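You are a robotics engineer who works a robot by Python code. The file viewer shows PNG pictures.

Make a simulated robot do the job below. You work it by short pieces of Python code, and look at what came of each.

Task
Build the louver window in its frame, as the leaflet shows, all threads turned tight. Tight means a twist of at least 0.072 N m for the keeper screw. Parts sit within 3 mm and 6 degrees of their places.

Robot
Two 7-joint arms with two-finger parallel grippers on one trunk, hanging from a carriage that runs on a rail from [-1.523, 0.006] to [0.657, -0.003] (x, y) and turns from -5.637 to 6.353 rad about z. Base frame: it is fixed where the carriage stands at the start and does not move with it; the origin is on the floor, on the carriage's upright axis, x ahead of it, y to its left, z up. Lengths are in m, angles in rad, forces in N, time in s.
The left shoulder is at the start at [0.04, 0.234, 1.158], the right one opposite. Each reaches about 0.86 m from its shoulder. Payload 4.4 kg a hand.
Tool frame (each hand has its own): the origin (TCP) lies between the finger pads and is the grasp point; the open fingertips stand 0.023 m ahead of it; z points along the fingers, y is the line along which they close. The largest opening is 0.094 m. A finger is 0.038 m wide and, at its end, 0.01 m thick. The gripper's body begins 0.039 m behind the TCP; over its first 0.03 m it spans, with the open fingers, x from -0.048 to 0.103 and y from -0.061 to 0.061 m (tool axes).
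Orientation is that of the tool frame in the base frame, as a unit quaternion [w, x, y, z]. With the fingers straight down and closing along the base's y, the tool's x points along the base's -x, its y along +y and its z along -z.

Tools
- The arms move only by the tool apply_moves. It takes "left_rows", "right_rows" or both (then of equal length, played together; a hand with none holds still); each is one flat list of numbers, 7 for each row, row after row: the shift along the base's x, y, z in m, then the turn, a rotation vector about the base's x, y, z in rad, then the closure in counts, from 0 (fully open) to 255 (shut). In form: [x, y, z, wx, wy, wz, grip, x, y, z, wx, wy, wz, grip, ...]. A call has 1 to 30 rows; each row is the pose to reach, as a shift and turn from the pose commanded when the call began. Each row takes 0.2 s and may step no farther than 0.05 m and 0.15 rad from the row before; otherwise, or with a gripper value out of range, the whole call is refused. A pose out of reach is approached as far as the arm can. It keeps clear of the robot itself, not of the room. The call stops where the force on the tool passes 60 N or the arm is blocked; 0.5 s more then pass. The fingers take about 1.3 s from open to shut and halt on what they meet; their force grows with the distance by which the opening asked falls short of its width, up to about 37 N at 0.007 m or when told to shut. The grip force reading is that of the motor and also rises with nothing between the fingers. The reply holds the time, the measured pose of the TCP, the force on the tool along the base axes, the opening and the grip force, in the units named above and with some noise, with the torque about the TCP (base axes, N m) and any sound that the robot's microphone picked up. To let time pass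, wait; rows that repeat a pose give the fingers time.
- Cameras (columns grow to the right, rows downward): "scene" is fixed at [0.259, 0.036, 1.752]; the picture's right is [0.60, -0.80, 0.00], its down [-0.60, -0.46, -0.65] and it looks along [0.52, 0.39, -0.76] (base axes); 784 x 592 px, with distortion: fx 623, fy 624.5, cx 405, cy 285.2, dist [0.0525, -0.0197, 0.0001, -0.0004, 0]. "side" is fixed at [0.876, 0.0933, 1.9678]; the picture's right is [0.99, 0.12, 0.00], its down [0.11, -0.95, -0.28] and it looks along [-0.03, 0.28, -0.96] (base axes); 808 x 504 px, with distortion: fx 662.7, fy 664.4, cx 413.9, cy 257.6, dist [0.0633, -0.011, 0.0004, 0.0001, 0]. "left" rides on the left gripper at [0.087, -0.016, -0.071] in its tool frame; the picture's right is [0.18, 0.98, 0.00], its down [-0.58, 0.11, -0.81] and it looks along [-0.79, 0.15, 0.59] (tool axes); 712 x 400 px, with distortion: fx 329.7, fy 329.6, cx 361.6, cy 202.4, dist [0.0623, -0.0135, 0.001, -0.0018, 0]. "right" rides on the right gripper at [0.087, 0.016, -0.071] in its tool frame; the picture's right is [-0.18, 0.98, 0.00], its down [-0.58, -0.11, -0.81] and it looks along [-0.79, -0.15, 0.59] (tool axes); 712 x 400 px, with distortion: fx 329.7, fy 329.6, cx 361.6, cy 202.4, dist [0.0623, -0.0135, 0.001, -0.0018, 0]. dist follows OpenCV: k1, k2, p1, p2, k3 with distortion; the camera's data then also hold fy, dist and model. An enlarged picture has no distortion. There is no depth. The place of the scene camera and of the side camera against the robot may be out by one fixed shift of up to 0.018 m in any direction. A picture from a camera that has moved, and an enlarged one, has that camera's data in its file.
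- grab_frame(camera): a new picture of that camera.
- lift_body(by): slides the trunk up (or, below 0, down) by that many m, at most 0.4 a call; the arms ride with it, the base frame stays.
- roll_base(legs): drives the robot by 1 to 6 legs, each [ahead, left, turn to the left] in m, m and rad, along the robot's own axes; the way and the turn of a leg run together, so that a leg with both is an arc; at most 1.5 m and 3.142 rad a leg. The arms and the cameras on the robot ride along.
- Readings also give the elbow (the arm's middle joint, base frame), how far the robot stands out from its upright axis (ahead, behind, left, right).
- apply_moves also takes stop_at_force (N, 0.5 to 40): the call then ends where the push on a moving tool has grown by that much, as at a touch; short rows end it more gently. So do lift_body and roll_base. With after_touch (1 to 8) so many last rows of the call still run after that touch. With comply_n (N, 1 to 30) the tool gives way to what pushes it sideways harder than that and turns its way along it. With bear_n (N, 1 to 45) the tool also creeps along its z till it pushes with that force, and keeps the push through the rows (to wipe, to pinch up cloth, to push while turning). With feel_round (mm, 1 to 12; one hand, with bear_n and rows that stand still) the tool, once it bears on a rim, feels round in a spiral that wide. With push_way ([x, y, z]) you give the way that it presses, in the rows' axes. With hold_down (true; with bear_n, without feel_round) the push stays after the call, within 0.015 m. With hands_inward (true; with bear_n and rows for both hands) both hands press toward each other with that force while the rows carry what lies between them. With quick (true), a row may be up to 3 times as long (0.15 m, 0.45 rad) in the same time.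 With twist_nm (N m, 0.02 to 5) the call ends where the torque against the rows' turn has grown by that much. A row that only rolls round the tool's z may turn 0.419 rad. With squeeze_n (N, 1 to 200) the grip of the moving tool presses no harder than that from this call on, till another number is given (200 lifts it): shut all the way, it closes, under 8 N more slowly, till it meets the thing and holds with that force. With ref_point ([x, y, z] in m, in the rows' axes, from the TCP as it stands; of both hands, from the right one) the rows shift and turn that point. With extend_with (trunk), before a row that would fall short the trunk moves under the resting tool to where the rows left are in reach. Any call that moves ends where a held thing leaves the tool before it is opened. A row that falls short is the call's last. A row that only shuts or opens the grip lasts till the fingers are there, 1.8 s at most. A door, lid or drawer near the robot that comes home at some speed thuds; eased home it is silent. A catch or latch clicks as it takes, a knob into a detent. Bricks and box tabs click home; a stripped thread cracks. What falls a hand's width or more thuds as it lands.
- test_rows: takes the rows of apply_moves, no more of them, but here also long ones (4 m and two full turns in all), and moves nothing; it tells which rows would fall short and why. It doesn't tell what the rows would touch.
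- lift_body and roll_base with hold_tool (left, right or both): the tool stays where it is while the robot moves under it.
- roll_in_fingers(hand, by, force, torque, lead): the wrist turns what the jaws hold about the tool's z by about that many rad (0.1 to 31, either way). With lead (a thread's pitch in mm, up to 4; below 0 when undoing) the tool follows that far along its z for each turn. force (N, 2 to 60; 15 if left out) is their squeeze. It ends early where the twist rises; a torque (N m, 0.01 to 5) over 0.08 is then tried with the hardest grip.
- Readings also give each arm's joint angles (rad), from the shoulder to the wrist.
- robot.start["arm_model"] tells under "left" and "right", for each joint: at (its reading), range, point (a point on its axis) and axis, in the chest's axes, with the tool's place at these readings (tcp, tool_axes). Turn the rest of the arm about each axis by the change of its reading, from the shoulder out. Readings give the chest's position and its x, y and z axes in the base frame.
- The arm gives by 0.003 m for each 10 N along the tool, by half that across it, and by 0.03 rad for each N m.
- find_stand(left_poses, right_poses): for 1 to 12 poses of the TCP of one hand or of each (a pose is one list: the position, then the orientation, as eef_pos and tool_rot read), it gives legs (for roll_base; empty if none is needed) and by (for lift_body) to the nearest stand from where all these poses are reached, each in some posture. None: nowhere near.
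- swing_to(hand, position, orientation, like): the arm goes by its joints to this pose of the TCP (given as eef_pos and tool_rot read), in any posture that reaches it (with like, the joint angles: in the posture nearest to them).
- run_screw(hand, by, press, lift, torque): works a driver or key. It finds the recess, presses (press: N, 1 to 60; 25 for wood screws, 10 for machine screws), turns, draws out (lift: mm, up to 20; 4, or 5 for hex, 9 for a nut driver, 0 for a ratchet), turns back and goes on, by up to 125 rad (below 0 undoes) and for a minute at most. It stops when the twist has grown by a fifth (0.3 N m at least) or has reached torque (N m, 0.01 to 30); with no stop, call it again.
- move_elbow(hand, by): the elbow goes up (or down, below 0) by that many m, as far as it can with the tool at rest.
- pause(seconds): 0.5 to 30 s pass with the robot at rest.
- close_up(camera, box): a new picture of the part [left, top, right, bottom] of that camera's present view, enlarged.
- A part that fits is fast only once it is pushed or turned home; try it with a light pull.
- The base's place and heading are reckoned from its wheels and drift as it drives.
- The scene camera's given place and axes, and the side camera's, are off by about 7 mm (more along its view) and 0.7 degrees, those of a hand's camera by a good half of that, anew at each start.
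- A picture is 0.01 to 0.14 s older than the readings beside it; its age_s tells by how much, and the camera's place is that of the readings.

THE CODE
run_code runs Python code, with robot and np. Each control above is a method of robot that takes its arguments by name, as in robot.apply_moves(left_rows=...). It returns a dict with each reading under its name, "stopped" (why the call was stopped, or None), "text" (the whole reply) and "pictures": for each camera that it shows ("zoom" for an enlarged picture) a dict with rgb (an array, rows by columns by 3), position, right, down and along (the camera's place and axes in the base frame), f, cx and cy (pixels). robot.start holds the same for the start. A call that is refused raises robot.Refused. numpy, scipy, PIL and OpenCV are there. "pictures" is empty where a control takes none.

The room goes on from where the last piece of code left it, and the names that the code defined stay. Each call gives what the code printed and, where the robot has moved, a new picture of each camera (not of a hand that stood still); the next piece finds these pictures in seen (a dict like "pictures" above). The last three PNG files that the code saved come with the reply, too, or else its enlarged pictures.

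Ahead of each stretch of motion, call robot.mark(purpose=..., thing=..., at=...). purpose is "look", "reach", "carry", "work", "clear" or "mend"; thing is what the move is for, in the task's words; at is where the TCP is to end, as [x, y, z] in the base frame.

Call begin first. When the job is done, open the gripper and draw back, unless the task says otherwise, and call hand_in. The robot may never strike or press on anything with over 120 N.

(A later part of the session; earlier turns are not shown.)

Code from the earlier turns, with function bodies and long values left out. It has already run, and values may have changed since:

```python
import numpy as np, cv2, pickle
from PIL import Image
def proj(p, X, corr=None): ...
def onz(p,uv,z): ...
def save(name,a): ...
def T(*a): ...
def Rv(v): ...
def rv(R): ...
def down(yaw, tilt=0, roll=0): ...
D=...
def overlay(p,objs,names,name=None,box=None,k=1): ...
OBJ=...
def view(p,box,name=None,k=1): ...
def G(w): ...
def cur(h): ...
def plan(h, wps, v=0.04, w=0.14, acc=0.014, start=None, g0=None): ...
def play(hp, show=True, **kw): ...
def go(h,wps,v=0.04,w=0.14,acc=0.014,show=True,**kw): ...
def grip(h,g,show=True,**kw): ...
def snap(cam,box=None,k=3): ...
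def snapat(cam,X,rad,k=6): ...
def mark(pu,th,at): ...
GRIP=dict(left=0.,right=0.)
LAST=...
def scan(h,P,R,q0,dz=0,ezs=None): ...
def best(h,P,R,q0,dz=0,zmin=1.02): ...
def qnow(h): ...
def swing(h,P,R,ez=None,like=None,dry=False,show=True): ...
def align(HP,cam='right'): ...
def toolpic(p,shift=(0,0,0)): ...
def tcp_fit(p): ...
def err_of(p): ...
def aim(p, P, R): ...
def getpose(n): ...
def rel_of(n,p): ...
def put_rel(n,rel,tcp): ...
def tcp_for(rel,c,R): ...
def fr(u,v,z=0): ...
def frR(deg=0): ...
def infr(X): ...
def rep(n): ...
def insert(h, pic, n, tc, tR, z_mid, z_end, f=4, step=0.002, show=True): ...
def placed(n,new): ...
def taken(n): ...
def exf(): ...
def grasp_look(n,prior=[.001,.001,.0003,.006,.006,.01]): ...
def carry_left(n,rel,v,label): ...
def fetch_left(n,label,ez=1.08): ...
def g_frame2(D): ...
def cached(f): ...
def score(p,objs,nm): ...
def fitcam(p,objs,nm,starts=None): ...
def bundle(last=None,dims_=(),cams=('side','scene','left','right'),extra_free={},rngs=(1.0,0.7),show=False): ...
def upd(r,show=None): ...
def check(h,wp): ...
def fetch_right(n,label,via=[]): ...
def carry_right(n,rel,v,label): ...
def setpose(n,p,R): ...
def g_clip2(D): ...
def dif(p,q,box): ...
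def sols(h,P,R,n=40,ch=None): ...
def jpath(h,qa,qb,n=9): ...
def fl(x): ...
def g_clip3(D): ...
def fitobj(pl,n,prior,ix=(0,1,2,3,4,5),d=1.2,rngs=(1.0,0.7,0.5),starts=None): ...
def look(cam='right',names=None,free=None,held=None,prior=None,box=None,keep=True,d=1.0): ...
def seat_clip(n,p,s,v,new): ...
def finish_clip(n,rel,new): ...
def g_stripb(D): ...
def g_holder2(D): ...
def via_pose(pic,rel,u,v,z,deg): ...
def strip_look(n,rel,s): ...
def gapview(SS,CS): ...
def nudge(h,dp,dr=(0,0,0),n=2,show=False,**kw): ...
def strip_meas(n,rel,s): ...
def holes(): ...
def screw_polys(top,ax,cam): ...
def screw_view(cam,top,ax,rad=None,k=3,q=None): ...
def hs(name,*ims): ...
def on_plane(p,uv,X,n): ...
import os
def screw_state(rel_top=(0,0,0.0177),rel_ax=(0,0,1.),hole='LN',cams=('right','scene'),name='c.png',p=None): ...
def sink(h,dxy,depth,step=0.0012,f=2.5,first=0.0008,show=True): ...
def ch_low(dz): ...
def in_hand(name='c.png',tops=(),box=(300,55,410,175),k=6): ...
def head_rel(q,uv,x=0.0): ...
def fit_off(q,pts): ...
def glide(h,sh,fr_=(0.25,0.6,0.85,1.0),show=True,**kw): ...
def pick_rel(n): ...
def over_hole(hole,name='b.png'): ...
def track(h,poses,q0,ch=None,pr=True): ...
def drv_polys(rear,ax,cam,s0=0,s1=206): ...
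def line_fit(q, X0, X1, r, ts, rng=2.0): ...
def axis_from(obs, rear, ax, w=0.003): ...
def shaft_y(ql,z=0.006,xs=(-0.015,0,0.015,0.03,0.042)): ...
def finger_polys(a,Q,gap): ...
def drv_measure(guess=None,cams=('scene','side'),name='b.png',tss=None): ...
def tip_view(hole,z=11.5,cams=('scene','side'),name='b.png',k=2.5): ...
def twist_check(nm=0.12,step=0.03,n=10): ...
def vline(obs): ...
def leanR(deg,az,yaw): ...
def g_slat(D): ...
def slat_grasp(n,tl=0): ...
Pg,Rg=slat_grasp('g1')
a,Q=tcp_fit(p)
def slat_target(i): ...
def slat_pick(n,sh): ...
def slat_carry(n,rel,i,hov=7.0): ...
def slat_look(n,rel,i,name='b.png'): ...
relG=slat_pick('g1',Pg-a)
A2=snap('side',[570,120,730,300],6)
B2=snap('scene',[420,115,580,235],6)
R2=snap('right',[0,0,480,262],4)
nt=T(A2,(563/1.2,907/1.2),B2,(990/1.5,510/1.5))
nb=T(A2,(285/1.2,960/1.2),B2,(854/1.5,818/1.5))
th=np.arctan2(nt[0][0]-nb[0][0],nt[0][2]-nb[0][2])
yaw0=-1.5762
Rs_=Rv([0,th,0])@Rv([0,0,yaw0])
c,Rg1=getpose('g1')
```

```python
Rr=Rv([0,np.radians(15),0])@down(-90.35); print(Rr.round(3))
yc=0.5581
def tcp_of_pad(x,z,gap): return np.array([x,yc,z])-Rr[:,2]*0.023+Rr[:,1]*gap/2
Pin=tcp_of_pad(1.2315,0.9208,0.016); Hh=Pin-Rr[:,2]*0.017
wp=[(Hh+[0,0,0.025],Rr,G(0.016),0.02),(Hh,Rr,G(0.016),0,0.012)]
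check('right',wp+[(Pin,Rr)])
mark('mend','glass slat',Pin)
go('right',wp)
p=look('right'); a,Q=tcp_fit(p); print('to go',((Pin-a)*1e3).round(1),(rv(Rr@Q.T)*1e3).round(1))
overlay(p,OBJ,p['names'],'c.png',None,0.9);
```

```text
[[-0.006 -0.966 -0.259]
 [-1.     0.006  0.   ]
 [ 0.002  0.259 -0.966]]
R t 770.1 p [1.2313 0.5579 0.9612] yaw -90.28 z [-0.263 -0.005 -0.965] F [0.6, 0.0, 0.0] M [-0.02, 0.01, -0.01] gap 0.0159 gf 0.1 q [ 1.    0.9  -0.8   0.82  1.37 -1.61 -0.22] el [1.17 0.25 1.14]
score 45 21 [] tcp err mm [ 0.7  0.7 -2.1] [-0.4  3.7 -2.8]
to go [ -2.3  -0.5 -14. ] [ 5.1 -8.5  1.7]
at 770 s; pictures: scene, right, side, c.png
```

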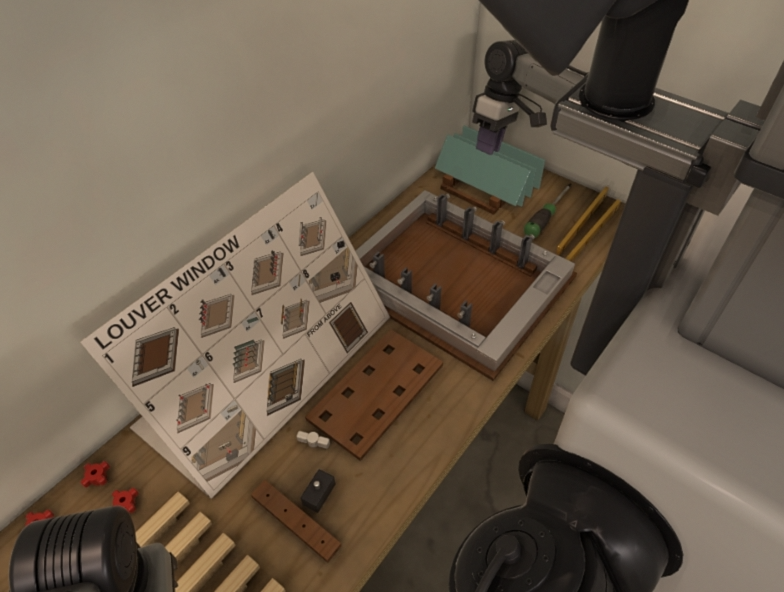

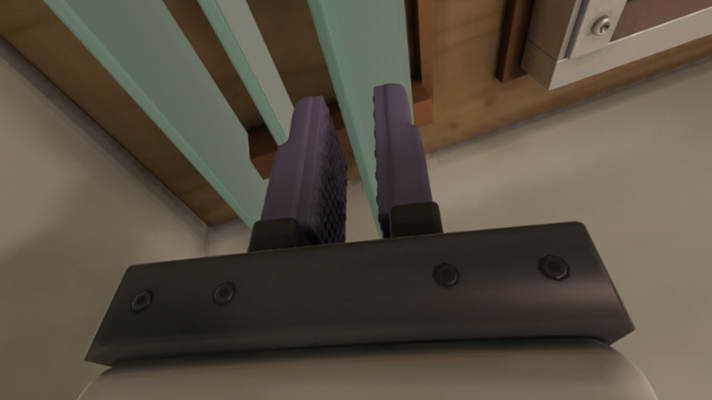

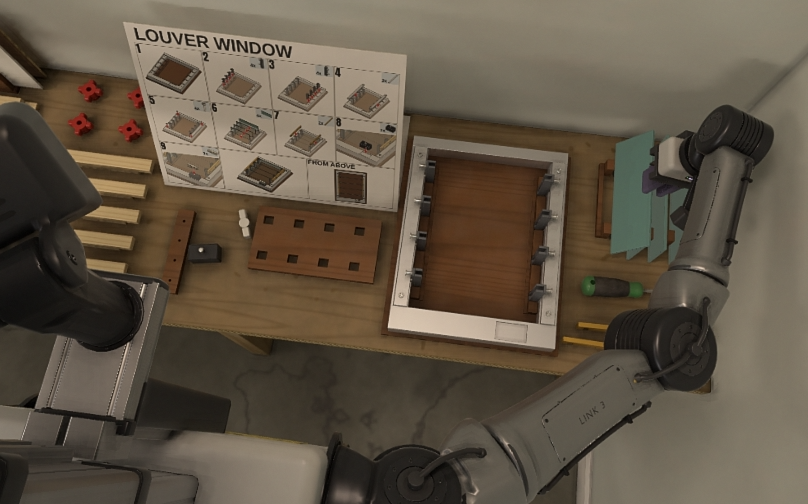

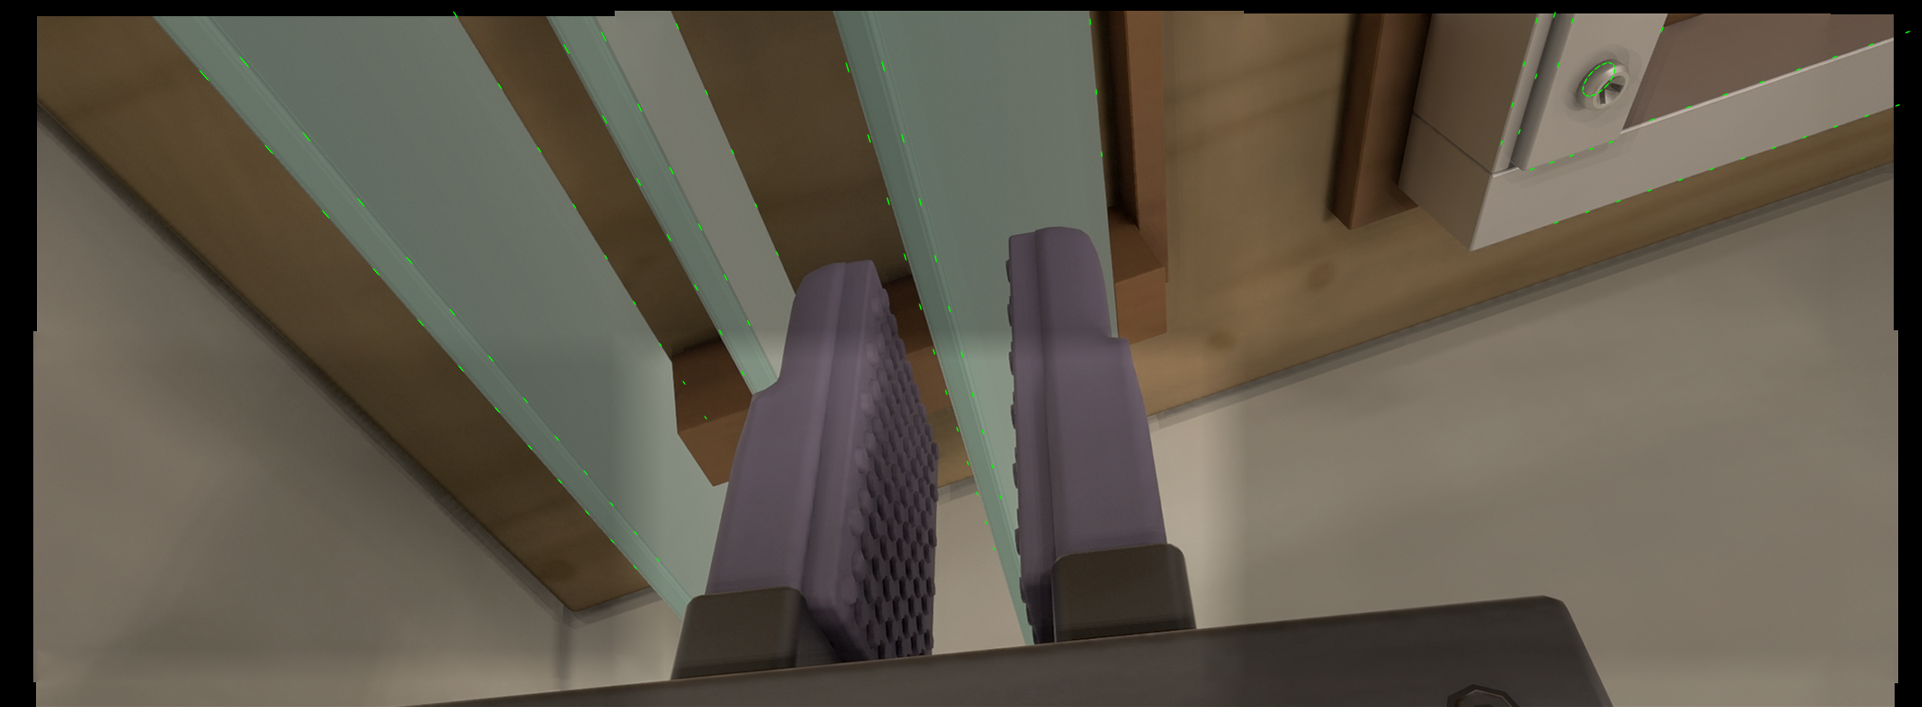

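```python
W=[(a,0.016),(Pin,0.016),(tcp_of_pad(1.2194,0.9243,0.016),0.016),(tcp_of_pad(1.2114,0.9250,0.011),0.011),(np.array([1.2066,yc,0.9465]),0.011)]
rows=[]
for (p_a,g_a),(p_b,g_b) in zip(W[:-1],W[1:]):
    n=int(np.ceil(np.linalg.norm(p_b-p_a)/0.004))
    for i in range(n): rows+=[float(x) for x in p_a+(p_b-p_a)*(i+1)/n-a]+[0,0,0,G(g_b)]
GRIP['right']=G(0.011); r=upd(robot.apply_moves(right_rows=rows,stop_at_force=5),'right')
def refit_g(n,th_list,bottom):
    global A2,B2
    A2=snap('side',[590,120,700,275],6); B2=snap('scene',[425,115,555,220],6); best=[]
    for q in(A2,B2): q['there']=set(OBJ)
    for t in th_list:
        Rs_=Rv([0,np.radians(t),0])@Rv([0,0,yaw0]); setpose(n,np.array(bottom)+Rs_[:,2]*D['gh']*1e-3,Rs_)
        s=fitobj([A2,B2],n,[0.002,0.002,0.003,0.01,0.04,0.01],(0,1,2,3,4,5),d=1.5,starts=[(0,0,0),(0,0,-1),(0,0,-2)]); best.append((s[0],OBJ[n][1].copy()))
    best.sort(key=lambda b:-b[0]); OBJ[n][1][:]=best[0][1]; c,Rq=getpose(n); print([b[0] for b in best],c,'theta',np.degrees(np.arcsin(Rq[0,2])),OBJ[n][1])
    overlay(B2,OBJ,[n],'b.png',None,1.8); overlay(A2,OBJ,[n],'a.png',None,1.2)
refit_g('g1',(15,17.5,20),(1.1848,0.5581,0.866))
```

```text
R t 772.9 p [1.2065 0.5592 0.9481] yaw -90.35 z [-0.262 -0.006 -0.965] F [0.4, -0.1, -0.2] M [0.0, -0.01, 0.01] gap 0.0108 gf 0.2 q [ 0.94  0.9  -0.78  0.91  1.38 -1.59 -0.14] el [1.17 0.24 1.13]
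[np.float64(108.4), np.float64(90.9), np.float64(78.1)] [1.2081 0.558  0.9394] theta 17.977310734358944 [ 1.2081  0.558   0.9394  0.0006  0.3138 -1.5766]
at 773 s; pictures: scene, right, side, b.png, a.png
```

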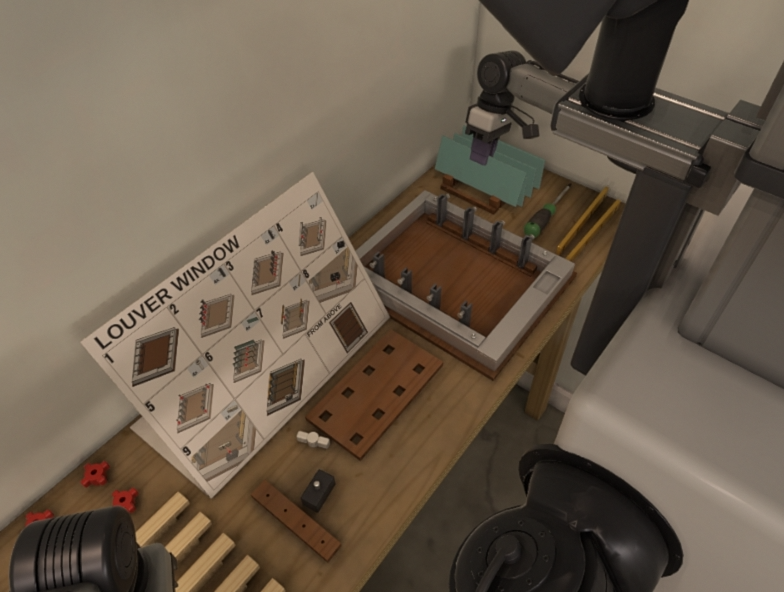

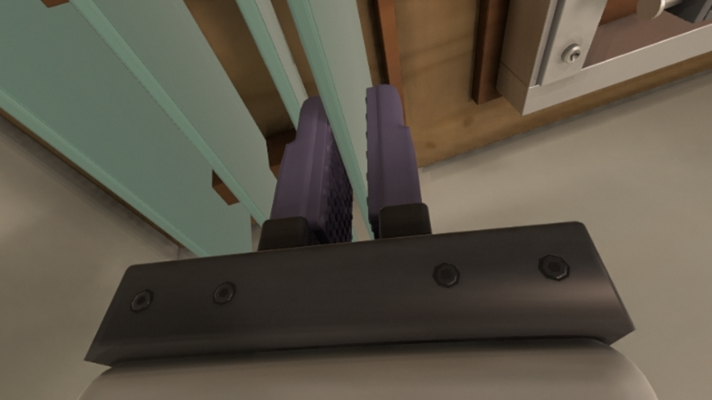

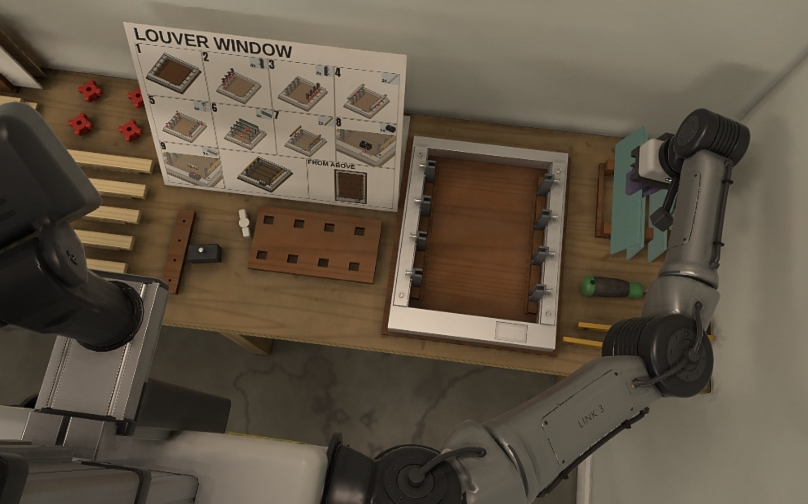

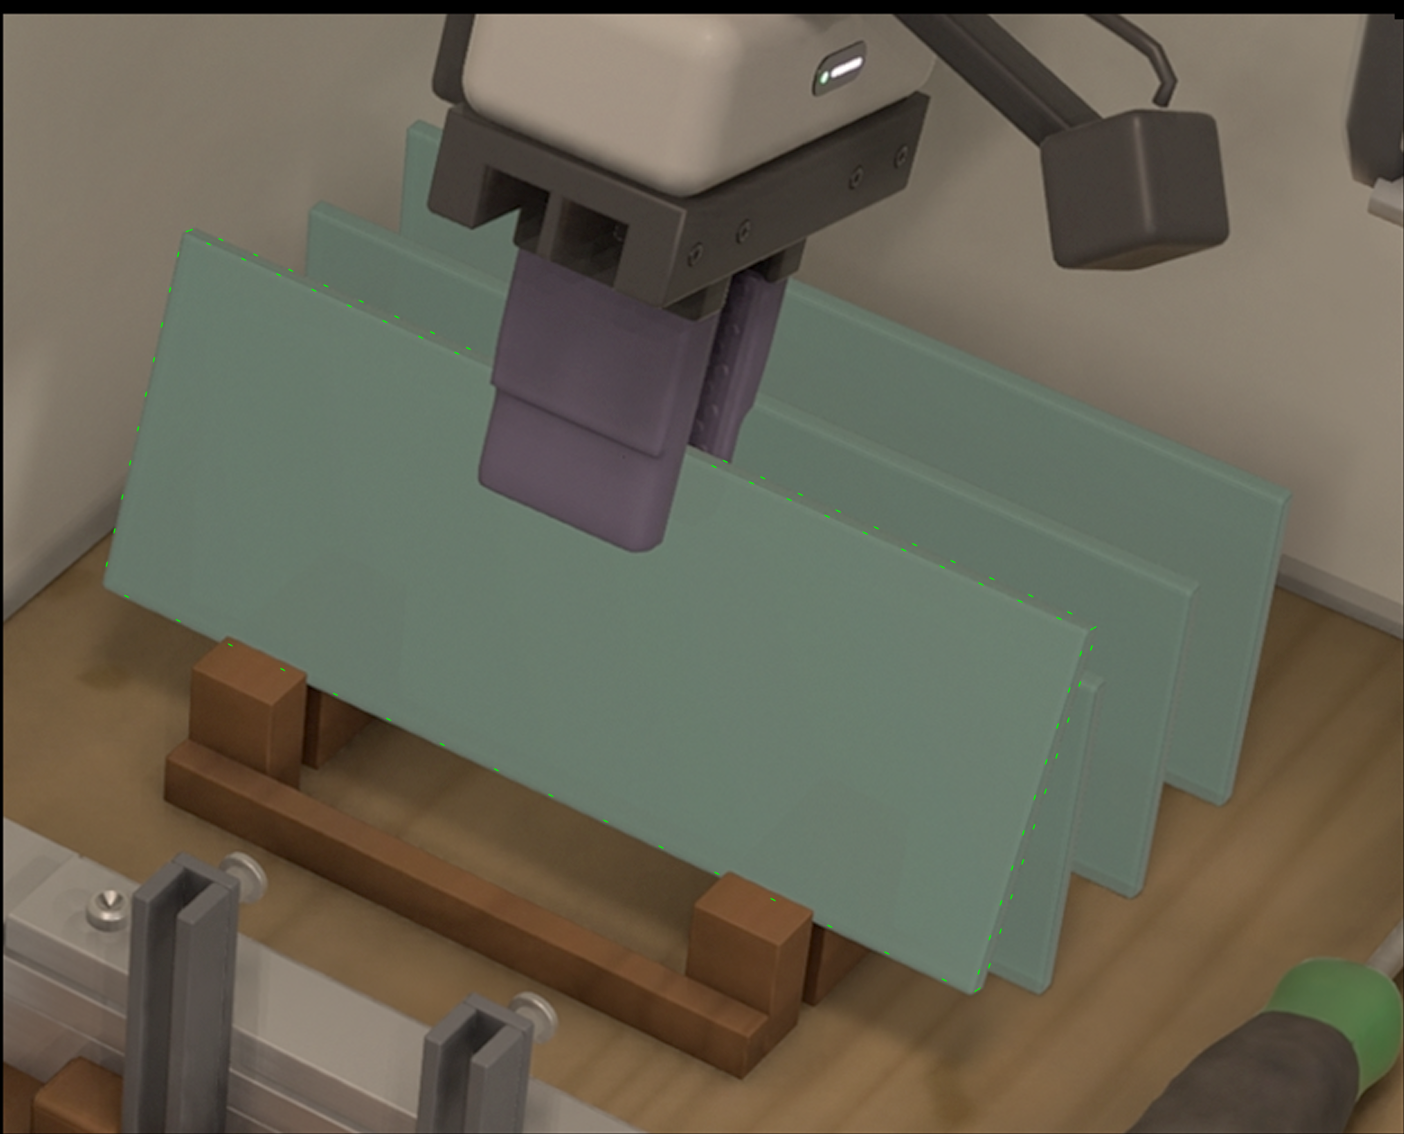

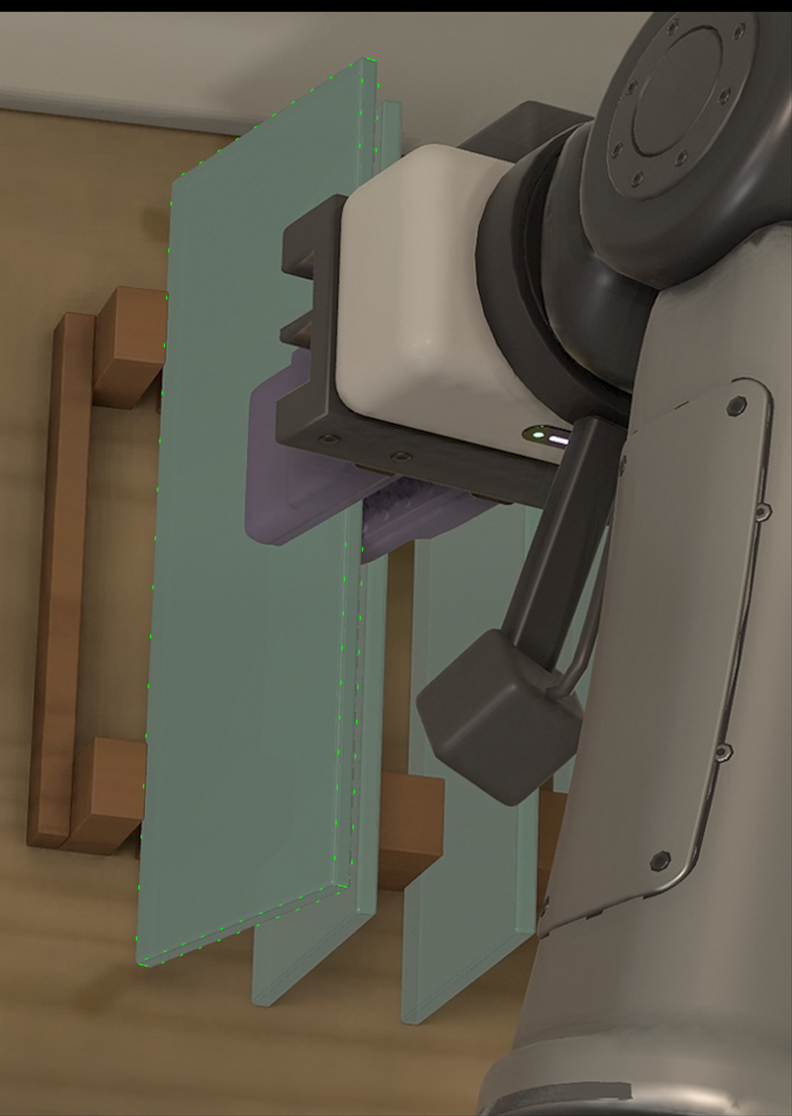

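```python
p=look('right',names=[n for n in OBJ if n!='g1']); a,Q=tcp_fit(p); c,Rq=getpose('g1'); bot=c-Rq[:,2]*D['gh']*1e-3
rb=(bot-a)@Q; print('foot in tool',rb*1e3,'top',(c-a)@Q*1e3)
sh=Q@np.array([rb[0]*0,rb[1],rb[2]-D['gh']*1e-3+0.009]); print(sh*1e3)
rows=[]
for t in np.linspace(0,1,6)[1:]: rows+=[float(x) for x in sh*t]+[0,0,0,G(0.011)]
upd(robot.apply_moves(right_rows=rows,stop_at_force=5),'right')
assert not LAST['stopped']
grip('right',255,squeeze_n=200)
refit_g('g1',(15,),bot)
p=look('right',names=[n for n in OBJ if n!='g1']); rel=rel_of('g1',p); print('rel',(rel[0]*1e3).round(1),(rv(rel[1]@np.diag([1,-1,-1.]))*1e3).round(1))
```

```text
score 58 37 [] tcp err mm [ 0.3 -0.5 -1. ] [-0.3 -0.4 -1.3]
foot in tool [ 0.1373  0.4699 83.8207] top [ 0.611  -3.2781  7.1543]
[ -4.6596  -0.0923 -15.3774]
R t 774.3 p [1.2028 0.5579 0.9321] yaw -90.37 z [-0.262 -0.003 -0.965] F [-0.4, 1.2, 1.0] M [0.02, -0.01, 0.01] gap 0.0108 gf 0.1 q [ 0.92  0.88 -0.78  0.9   1.37 -1.56 -0.15] el [1.17 0.24 1.12]
R t 775.2 p [1.2029 0.558  0.9321] yaw -90.28 z [-0.261 -0.005 -0.965] F [0.7, 1.2, -0.4] M [0.03, -0.03, 0.07] gap 0.0043 gf 37.1 q [ 0.92  0.89 -0.78  0.9   1.37 -1.56 -0.15] el [1.17 0.24 1.12]
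  stopped: None {'right_mean force': [0.21, 0.08, 0.04]}
[np.float64(105.1)] [1.2046 0.5578 0.94  ] theta 15.332342720079643 [ 1.2046  0.5578  0.94    0.0002  0.2676 -1.577 ]
score 54 29 [] tcp err mm [-0.4  0.4 -0.6] [ 0.6  0.9 -0.7]
rel [ 0.6  0.1 -8.8] [-2.9 -4.3 -0.6]
at 775 s; pictures: scene, right, side, b.png, a.png
```

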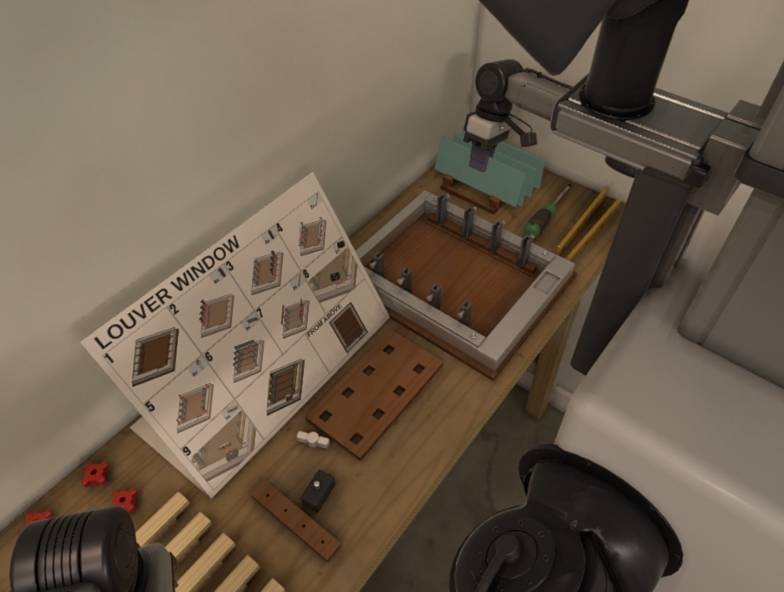

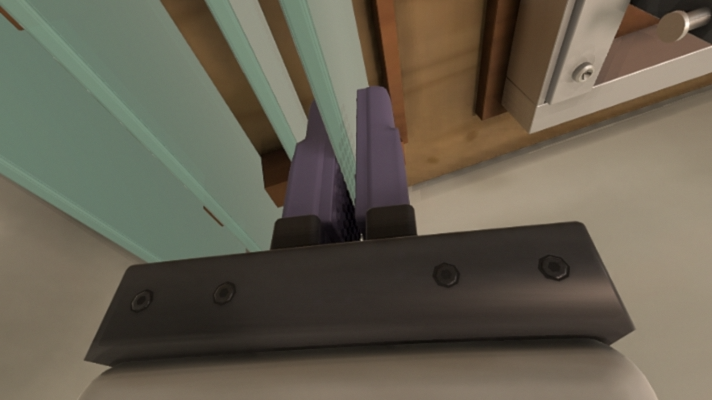

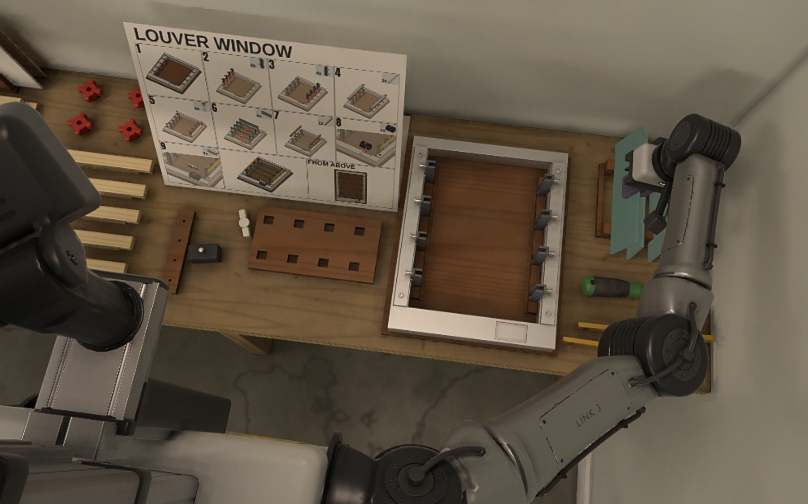

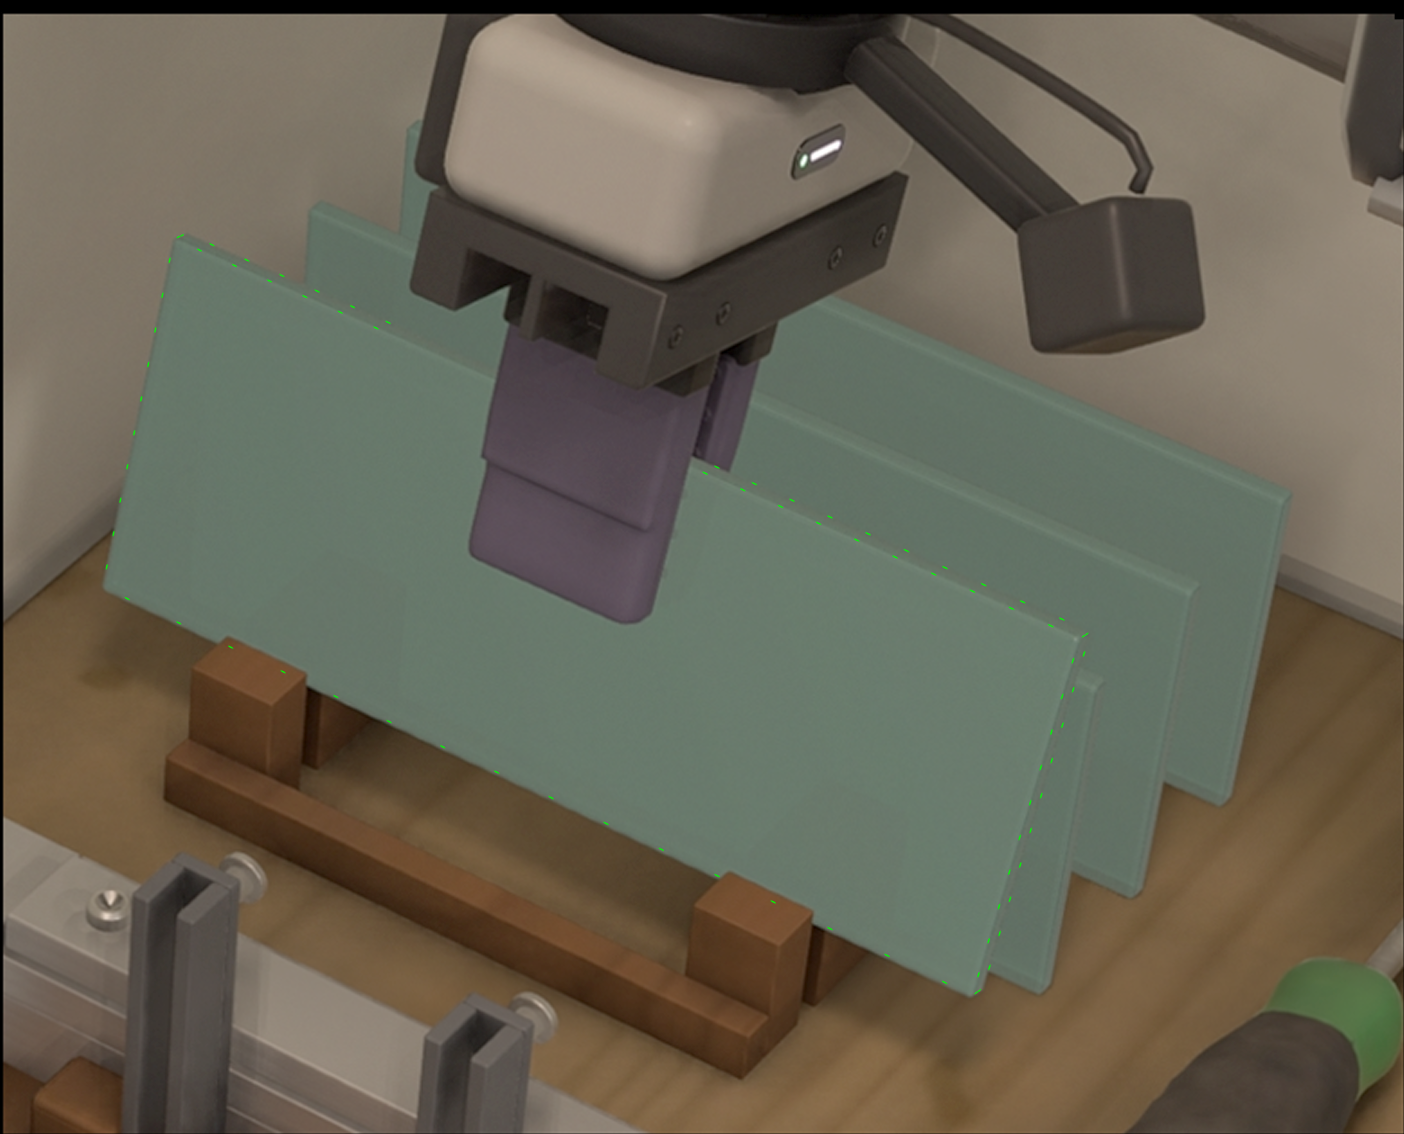

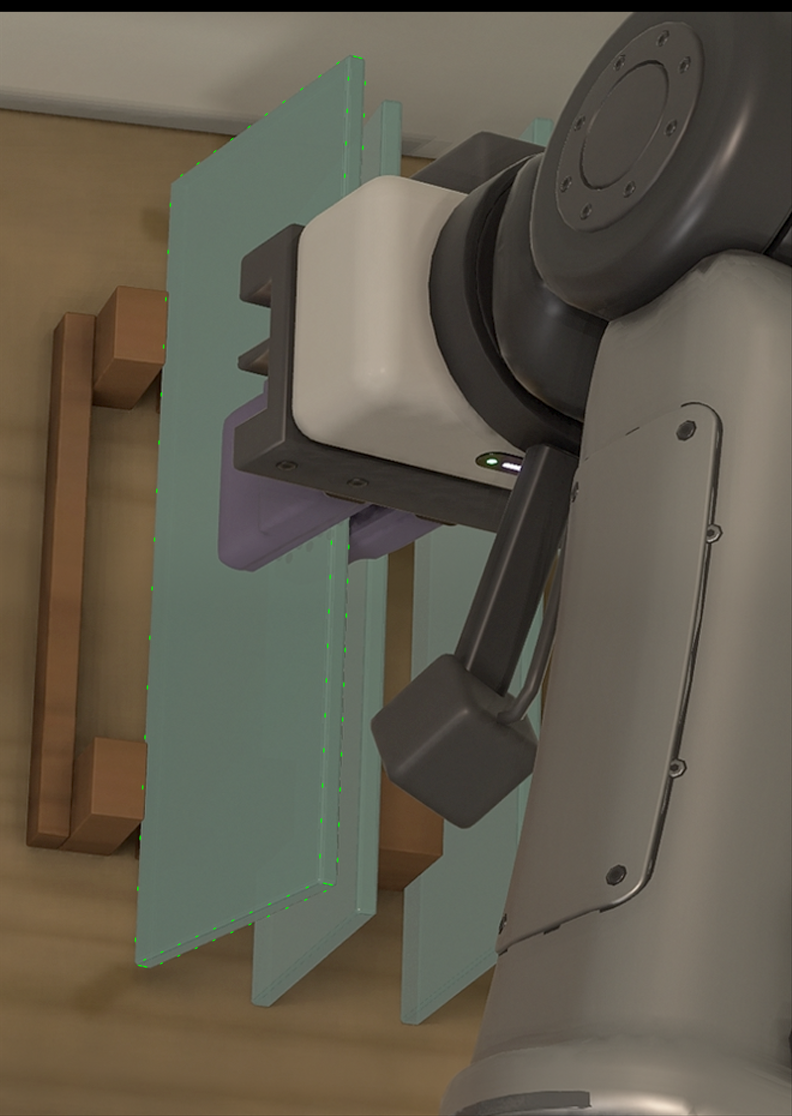

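```python
def flat_rel(rel):
    c,Q=rel; c=c.copy(); c[1]=0; x=Q[:,0].copy(); x[1]=0; x/=np.linalg.norm(x); y=np.array([0,np.sign(Q[1,1]),0.]); return (c,np.stack([x,y,np.cross(x,y)],1))
relG=flat_rel(rel)
def slat_carry(n,rel,i,hov=6.0,pull=0.04):
    c,Rt=slat_target(i); top=c+[0,0,(D['gh']+0.7+hov)*1e-3]; P,R=tcp_for(rel,top,Rt); p0,R0=cur('right')
    mark('carry','glass slat',P-[0,0,0.078])
    ax=-R0[:,2] if pull<0.02 else np.array([0,0,1.]); N=int(np.ceil(pull/0.005)); rows=[]
    for k in range(N): rows+=[float(x) for x in ax*pull*(k+1)/N]+[0,0,0,255.]
    r=upd(robot.apply_moves(right_rows=rows,stop_at_force=9),'right'); assert not r['stopped'] and r['right_finger_gap']>0.003
    p0,R0=cur('right'); zc=P[2]+0.014; Ru=down(np.degrees(np.arctan2(R0[1,0],R0[0,0])))
    wp=[(np.r_[p0[0]-0.003,p0[1],zc],None,None,0.025),(np.array([min(p0[0]-0.05,1.15),p0[1]*0.85+P[1]*0.15,zc]),Rv([0,0,0.12])@Ru,None,0.04),(np.r_[P[:2],zc],R,None,0.012),(P,R,None,0,0.008)]
    ps=plan('right',wp,v=0.032,acc=0.008); check('right',wp)
    C=np.array([[a+Q@(rel[0]+rel[1]@np.array([sx*D['gl'],0,-D['gh']])*1e-3) for sx in(-1,1)] for a,Q,g in ps]); print('ends: x max',C[...,0].max().round(3),'y max',C[...,1].max().round(3),'z',C[:,:,2].min(1).round(3)[::2],'x',C[:,:,0].min(1).round(3)[::2])
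    assert C[...,0].max()<1.345 and C[...,1].max()<0.68
    r=play({'right':ps}); assert not r['stopped']
slat_carry('g1',relG,4,pull=0.012)
p,qs,out=slat_look('g1',relG,4)
```

```text
R t 776.3 p [1.2048 0.5589 0.9444] yaw -90.38 z [-0.261 -0.002 -0.965] F [0.4, 0.5, -1.7] M [0.0, -0.02, -0.01] gap 0.0042 gf 37.0 q [ 0.93  0.9  -0.78  0.92  1.37 -1.58 -0.14] el [1.17 0.24 1.13]
ends: x max 1.188 y max 0.662 z [0.886 0.921 0.944 0.944 0.944 0.944 0.945 0.945 0.944 0.937] x [1.186 1.184 1.159 1.105 1.045 0.989 0.937 0.891 0.863 0.855]
R t 780.6 p [0.9596 0.5582 0.9978] yaw -0.34 z [ 0.002  0.002 -1.   ] F [0.1, -0.5, -1.8] M [-0.02, -0.02, 0.04] gap 0.0042 gf 37.2 q [ 1.06  0.78 -1.07  1.58  1.21 -1.7  -0.89] el [1.14 0.28 1.13]
score 190 87 [] tcp err mm [ 0.3 -1.  -0.4] [-1.3 -0.3 -2.9]
fit [np.float64(104.2), np.float64(104.1), np.float64(104.0)] moved [-0.6 -0.1 -0.5 -2.8  0.5 -0.4]
L4 end minus channel back (u,v,z) [1.71 0.17 5.24]  by hand [2.38 0.44 5.64]
R4 end minus channel back (u,v,z) [-0.51 -1.19  4.72]  by hand [ 0.15 -0.82  5.22]
at 781 s; pictures: scene, right, side, b.png
```

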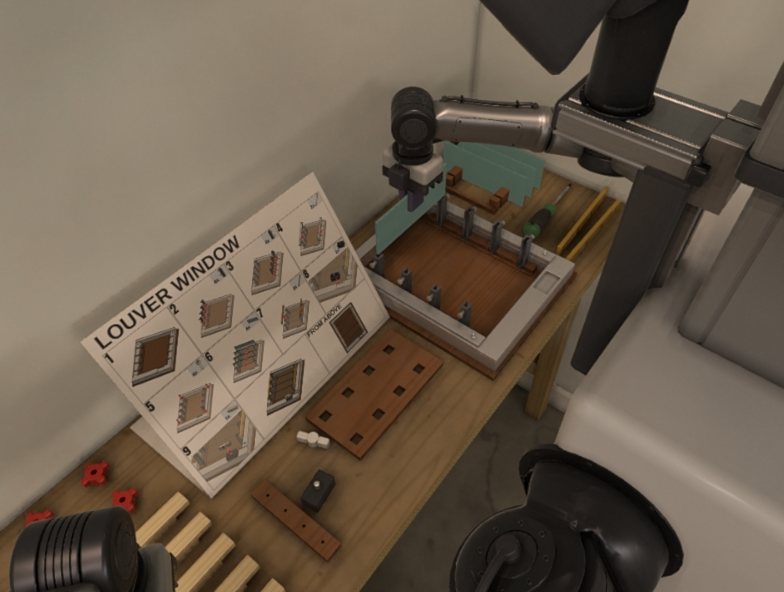

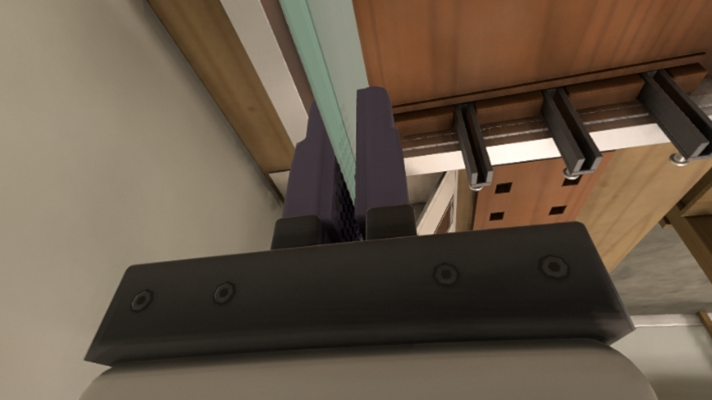

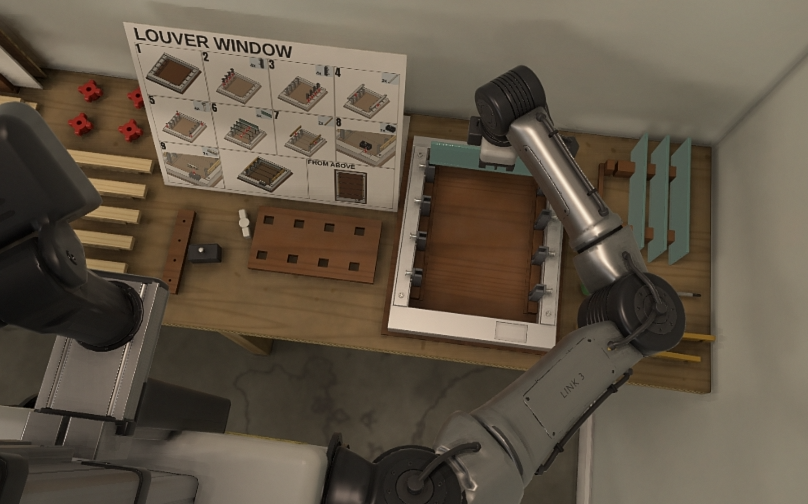

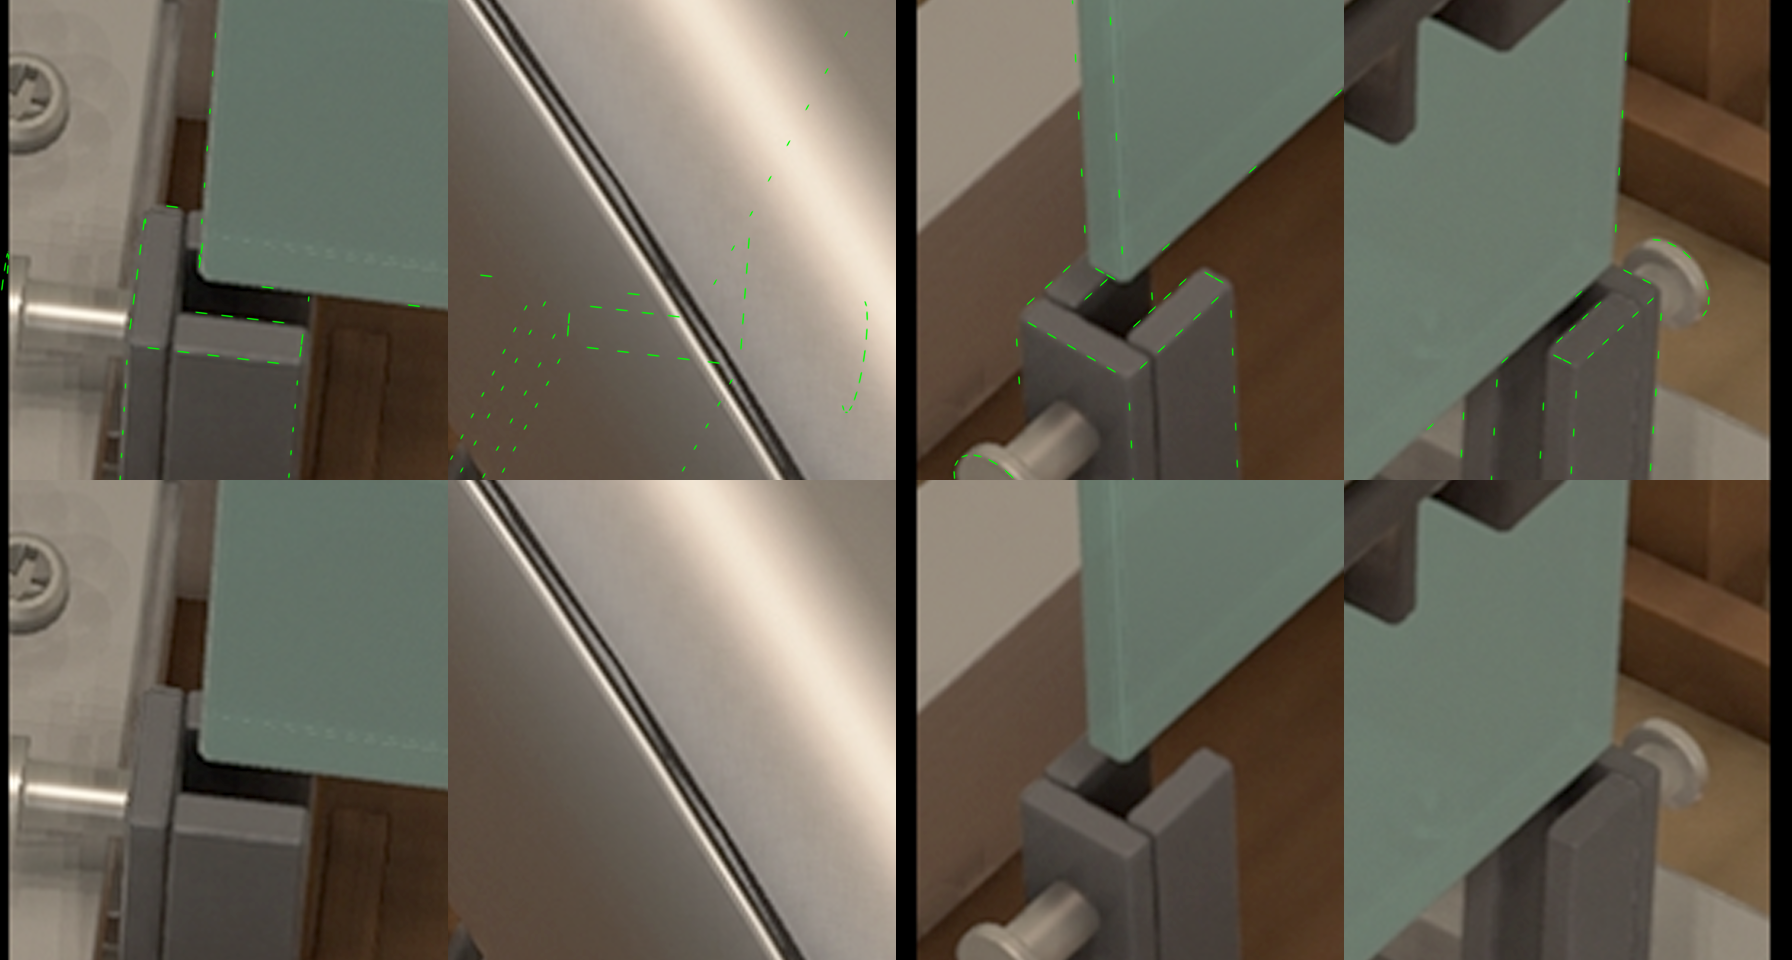

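```python
def slat_corr(out):
    L,R_=out; du=-(L[0]+R_[0])/2; dv=-(L[1]+R_[1])/2; dyaw=(L[1]-R_[1])/(2*D['gl']); return frR()@np.array([du,dv,0])*1e-3,dyaw
for cl in('L4','R4'):
    fitobj(qs if cl[0]=='L' else qs[1:],cl,[0.0005,0.0005,0.0001,0.002,0.002,0.005],(0,1),d=0.3,starts=[(0,0,0)]); rep(cl)
relG=flat_rel(rel_of('g1',p))
def ends(n,i):
    c,R=getpose(n); out=[]
    for s,cl in((-1,'L%d'%i),(1,'R%d'%i)):
        k,Rk=getpose(cl); e=c+R@np.array([s*np.sign(R[0,0])*D['gl'],0,-D['gh']])*1e-3; out.append((e-(k+Rk@np.array([D['cb'],0,0])*1e-3))@frR()*1e3)
    return out
out=ends('g1',4); d,dy=slat_corr(out); print(out,d*1e3,dy)
nudge('right',d+[0,0,-0.002],[0,0,dy],n=1,show=True)
p,qs,out=slat_look('g1',relG,4)
```

```text
L4 uvz [-100.8   95.8   43. ] yaw 179.98 lean [0.05 0.  ]
R4 uvz [101.   96.4  43. ] yaw 0.02 lean [-0.03 -0.35]
[array([1.5185, 0.3255, 5.2437]), array([-0.6467, -1.082 ,  4.7195])] [-0.434   0.3805  0.    ] 0.0067894703793838955
R t 781.2 p [0.9581 0.5575 0.9962] yaw 0.00 z [ 0.002  0.    -1.   ] F [0.0, 1.1, -1.1] M [-0.01, -0.02, 0.04] gap 0.0042 gf 37.0 q [ 1.06  0.78 -1.07  1.58  1.21 -1.69 -0.9 ] el [1.14 0.29 1.13]
score 188 174 [] tcp err mm [ 1.2  0.6 -0.2] [ 1.3  0.1 -0.9]
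fit [np.float64(99.0), np.float64(98.9), np.float64(98.9)] moved [-0.1  0.  -0.  -3.   0.2 -0.1]
L4 end minus channel back (u,v,z) [0.72 0.46 3.89]  by hand [0.85 0.65 3.87]
R4 end minus channel back (u,v,z) [-1.44  0.78  3.22]  by hand [-1.31  0.99  3.25]
at 781 s; pictures: scene, side, b.png
```

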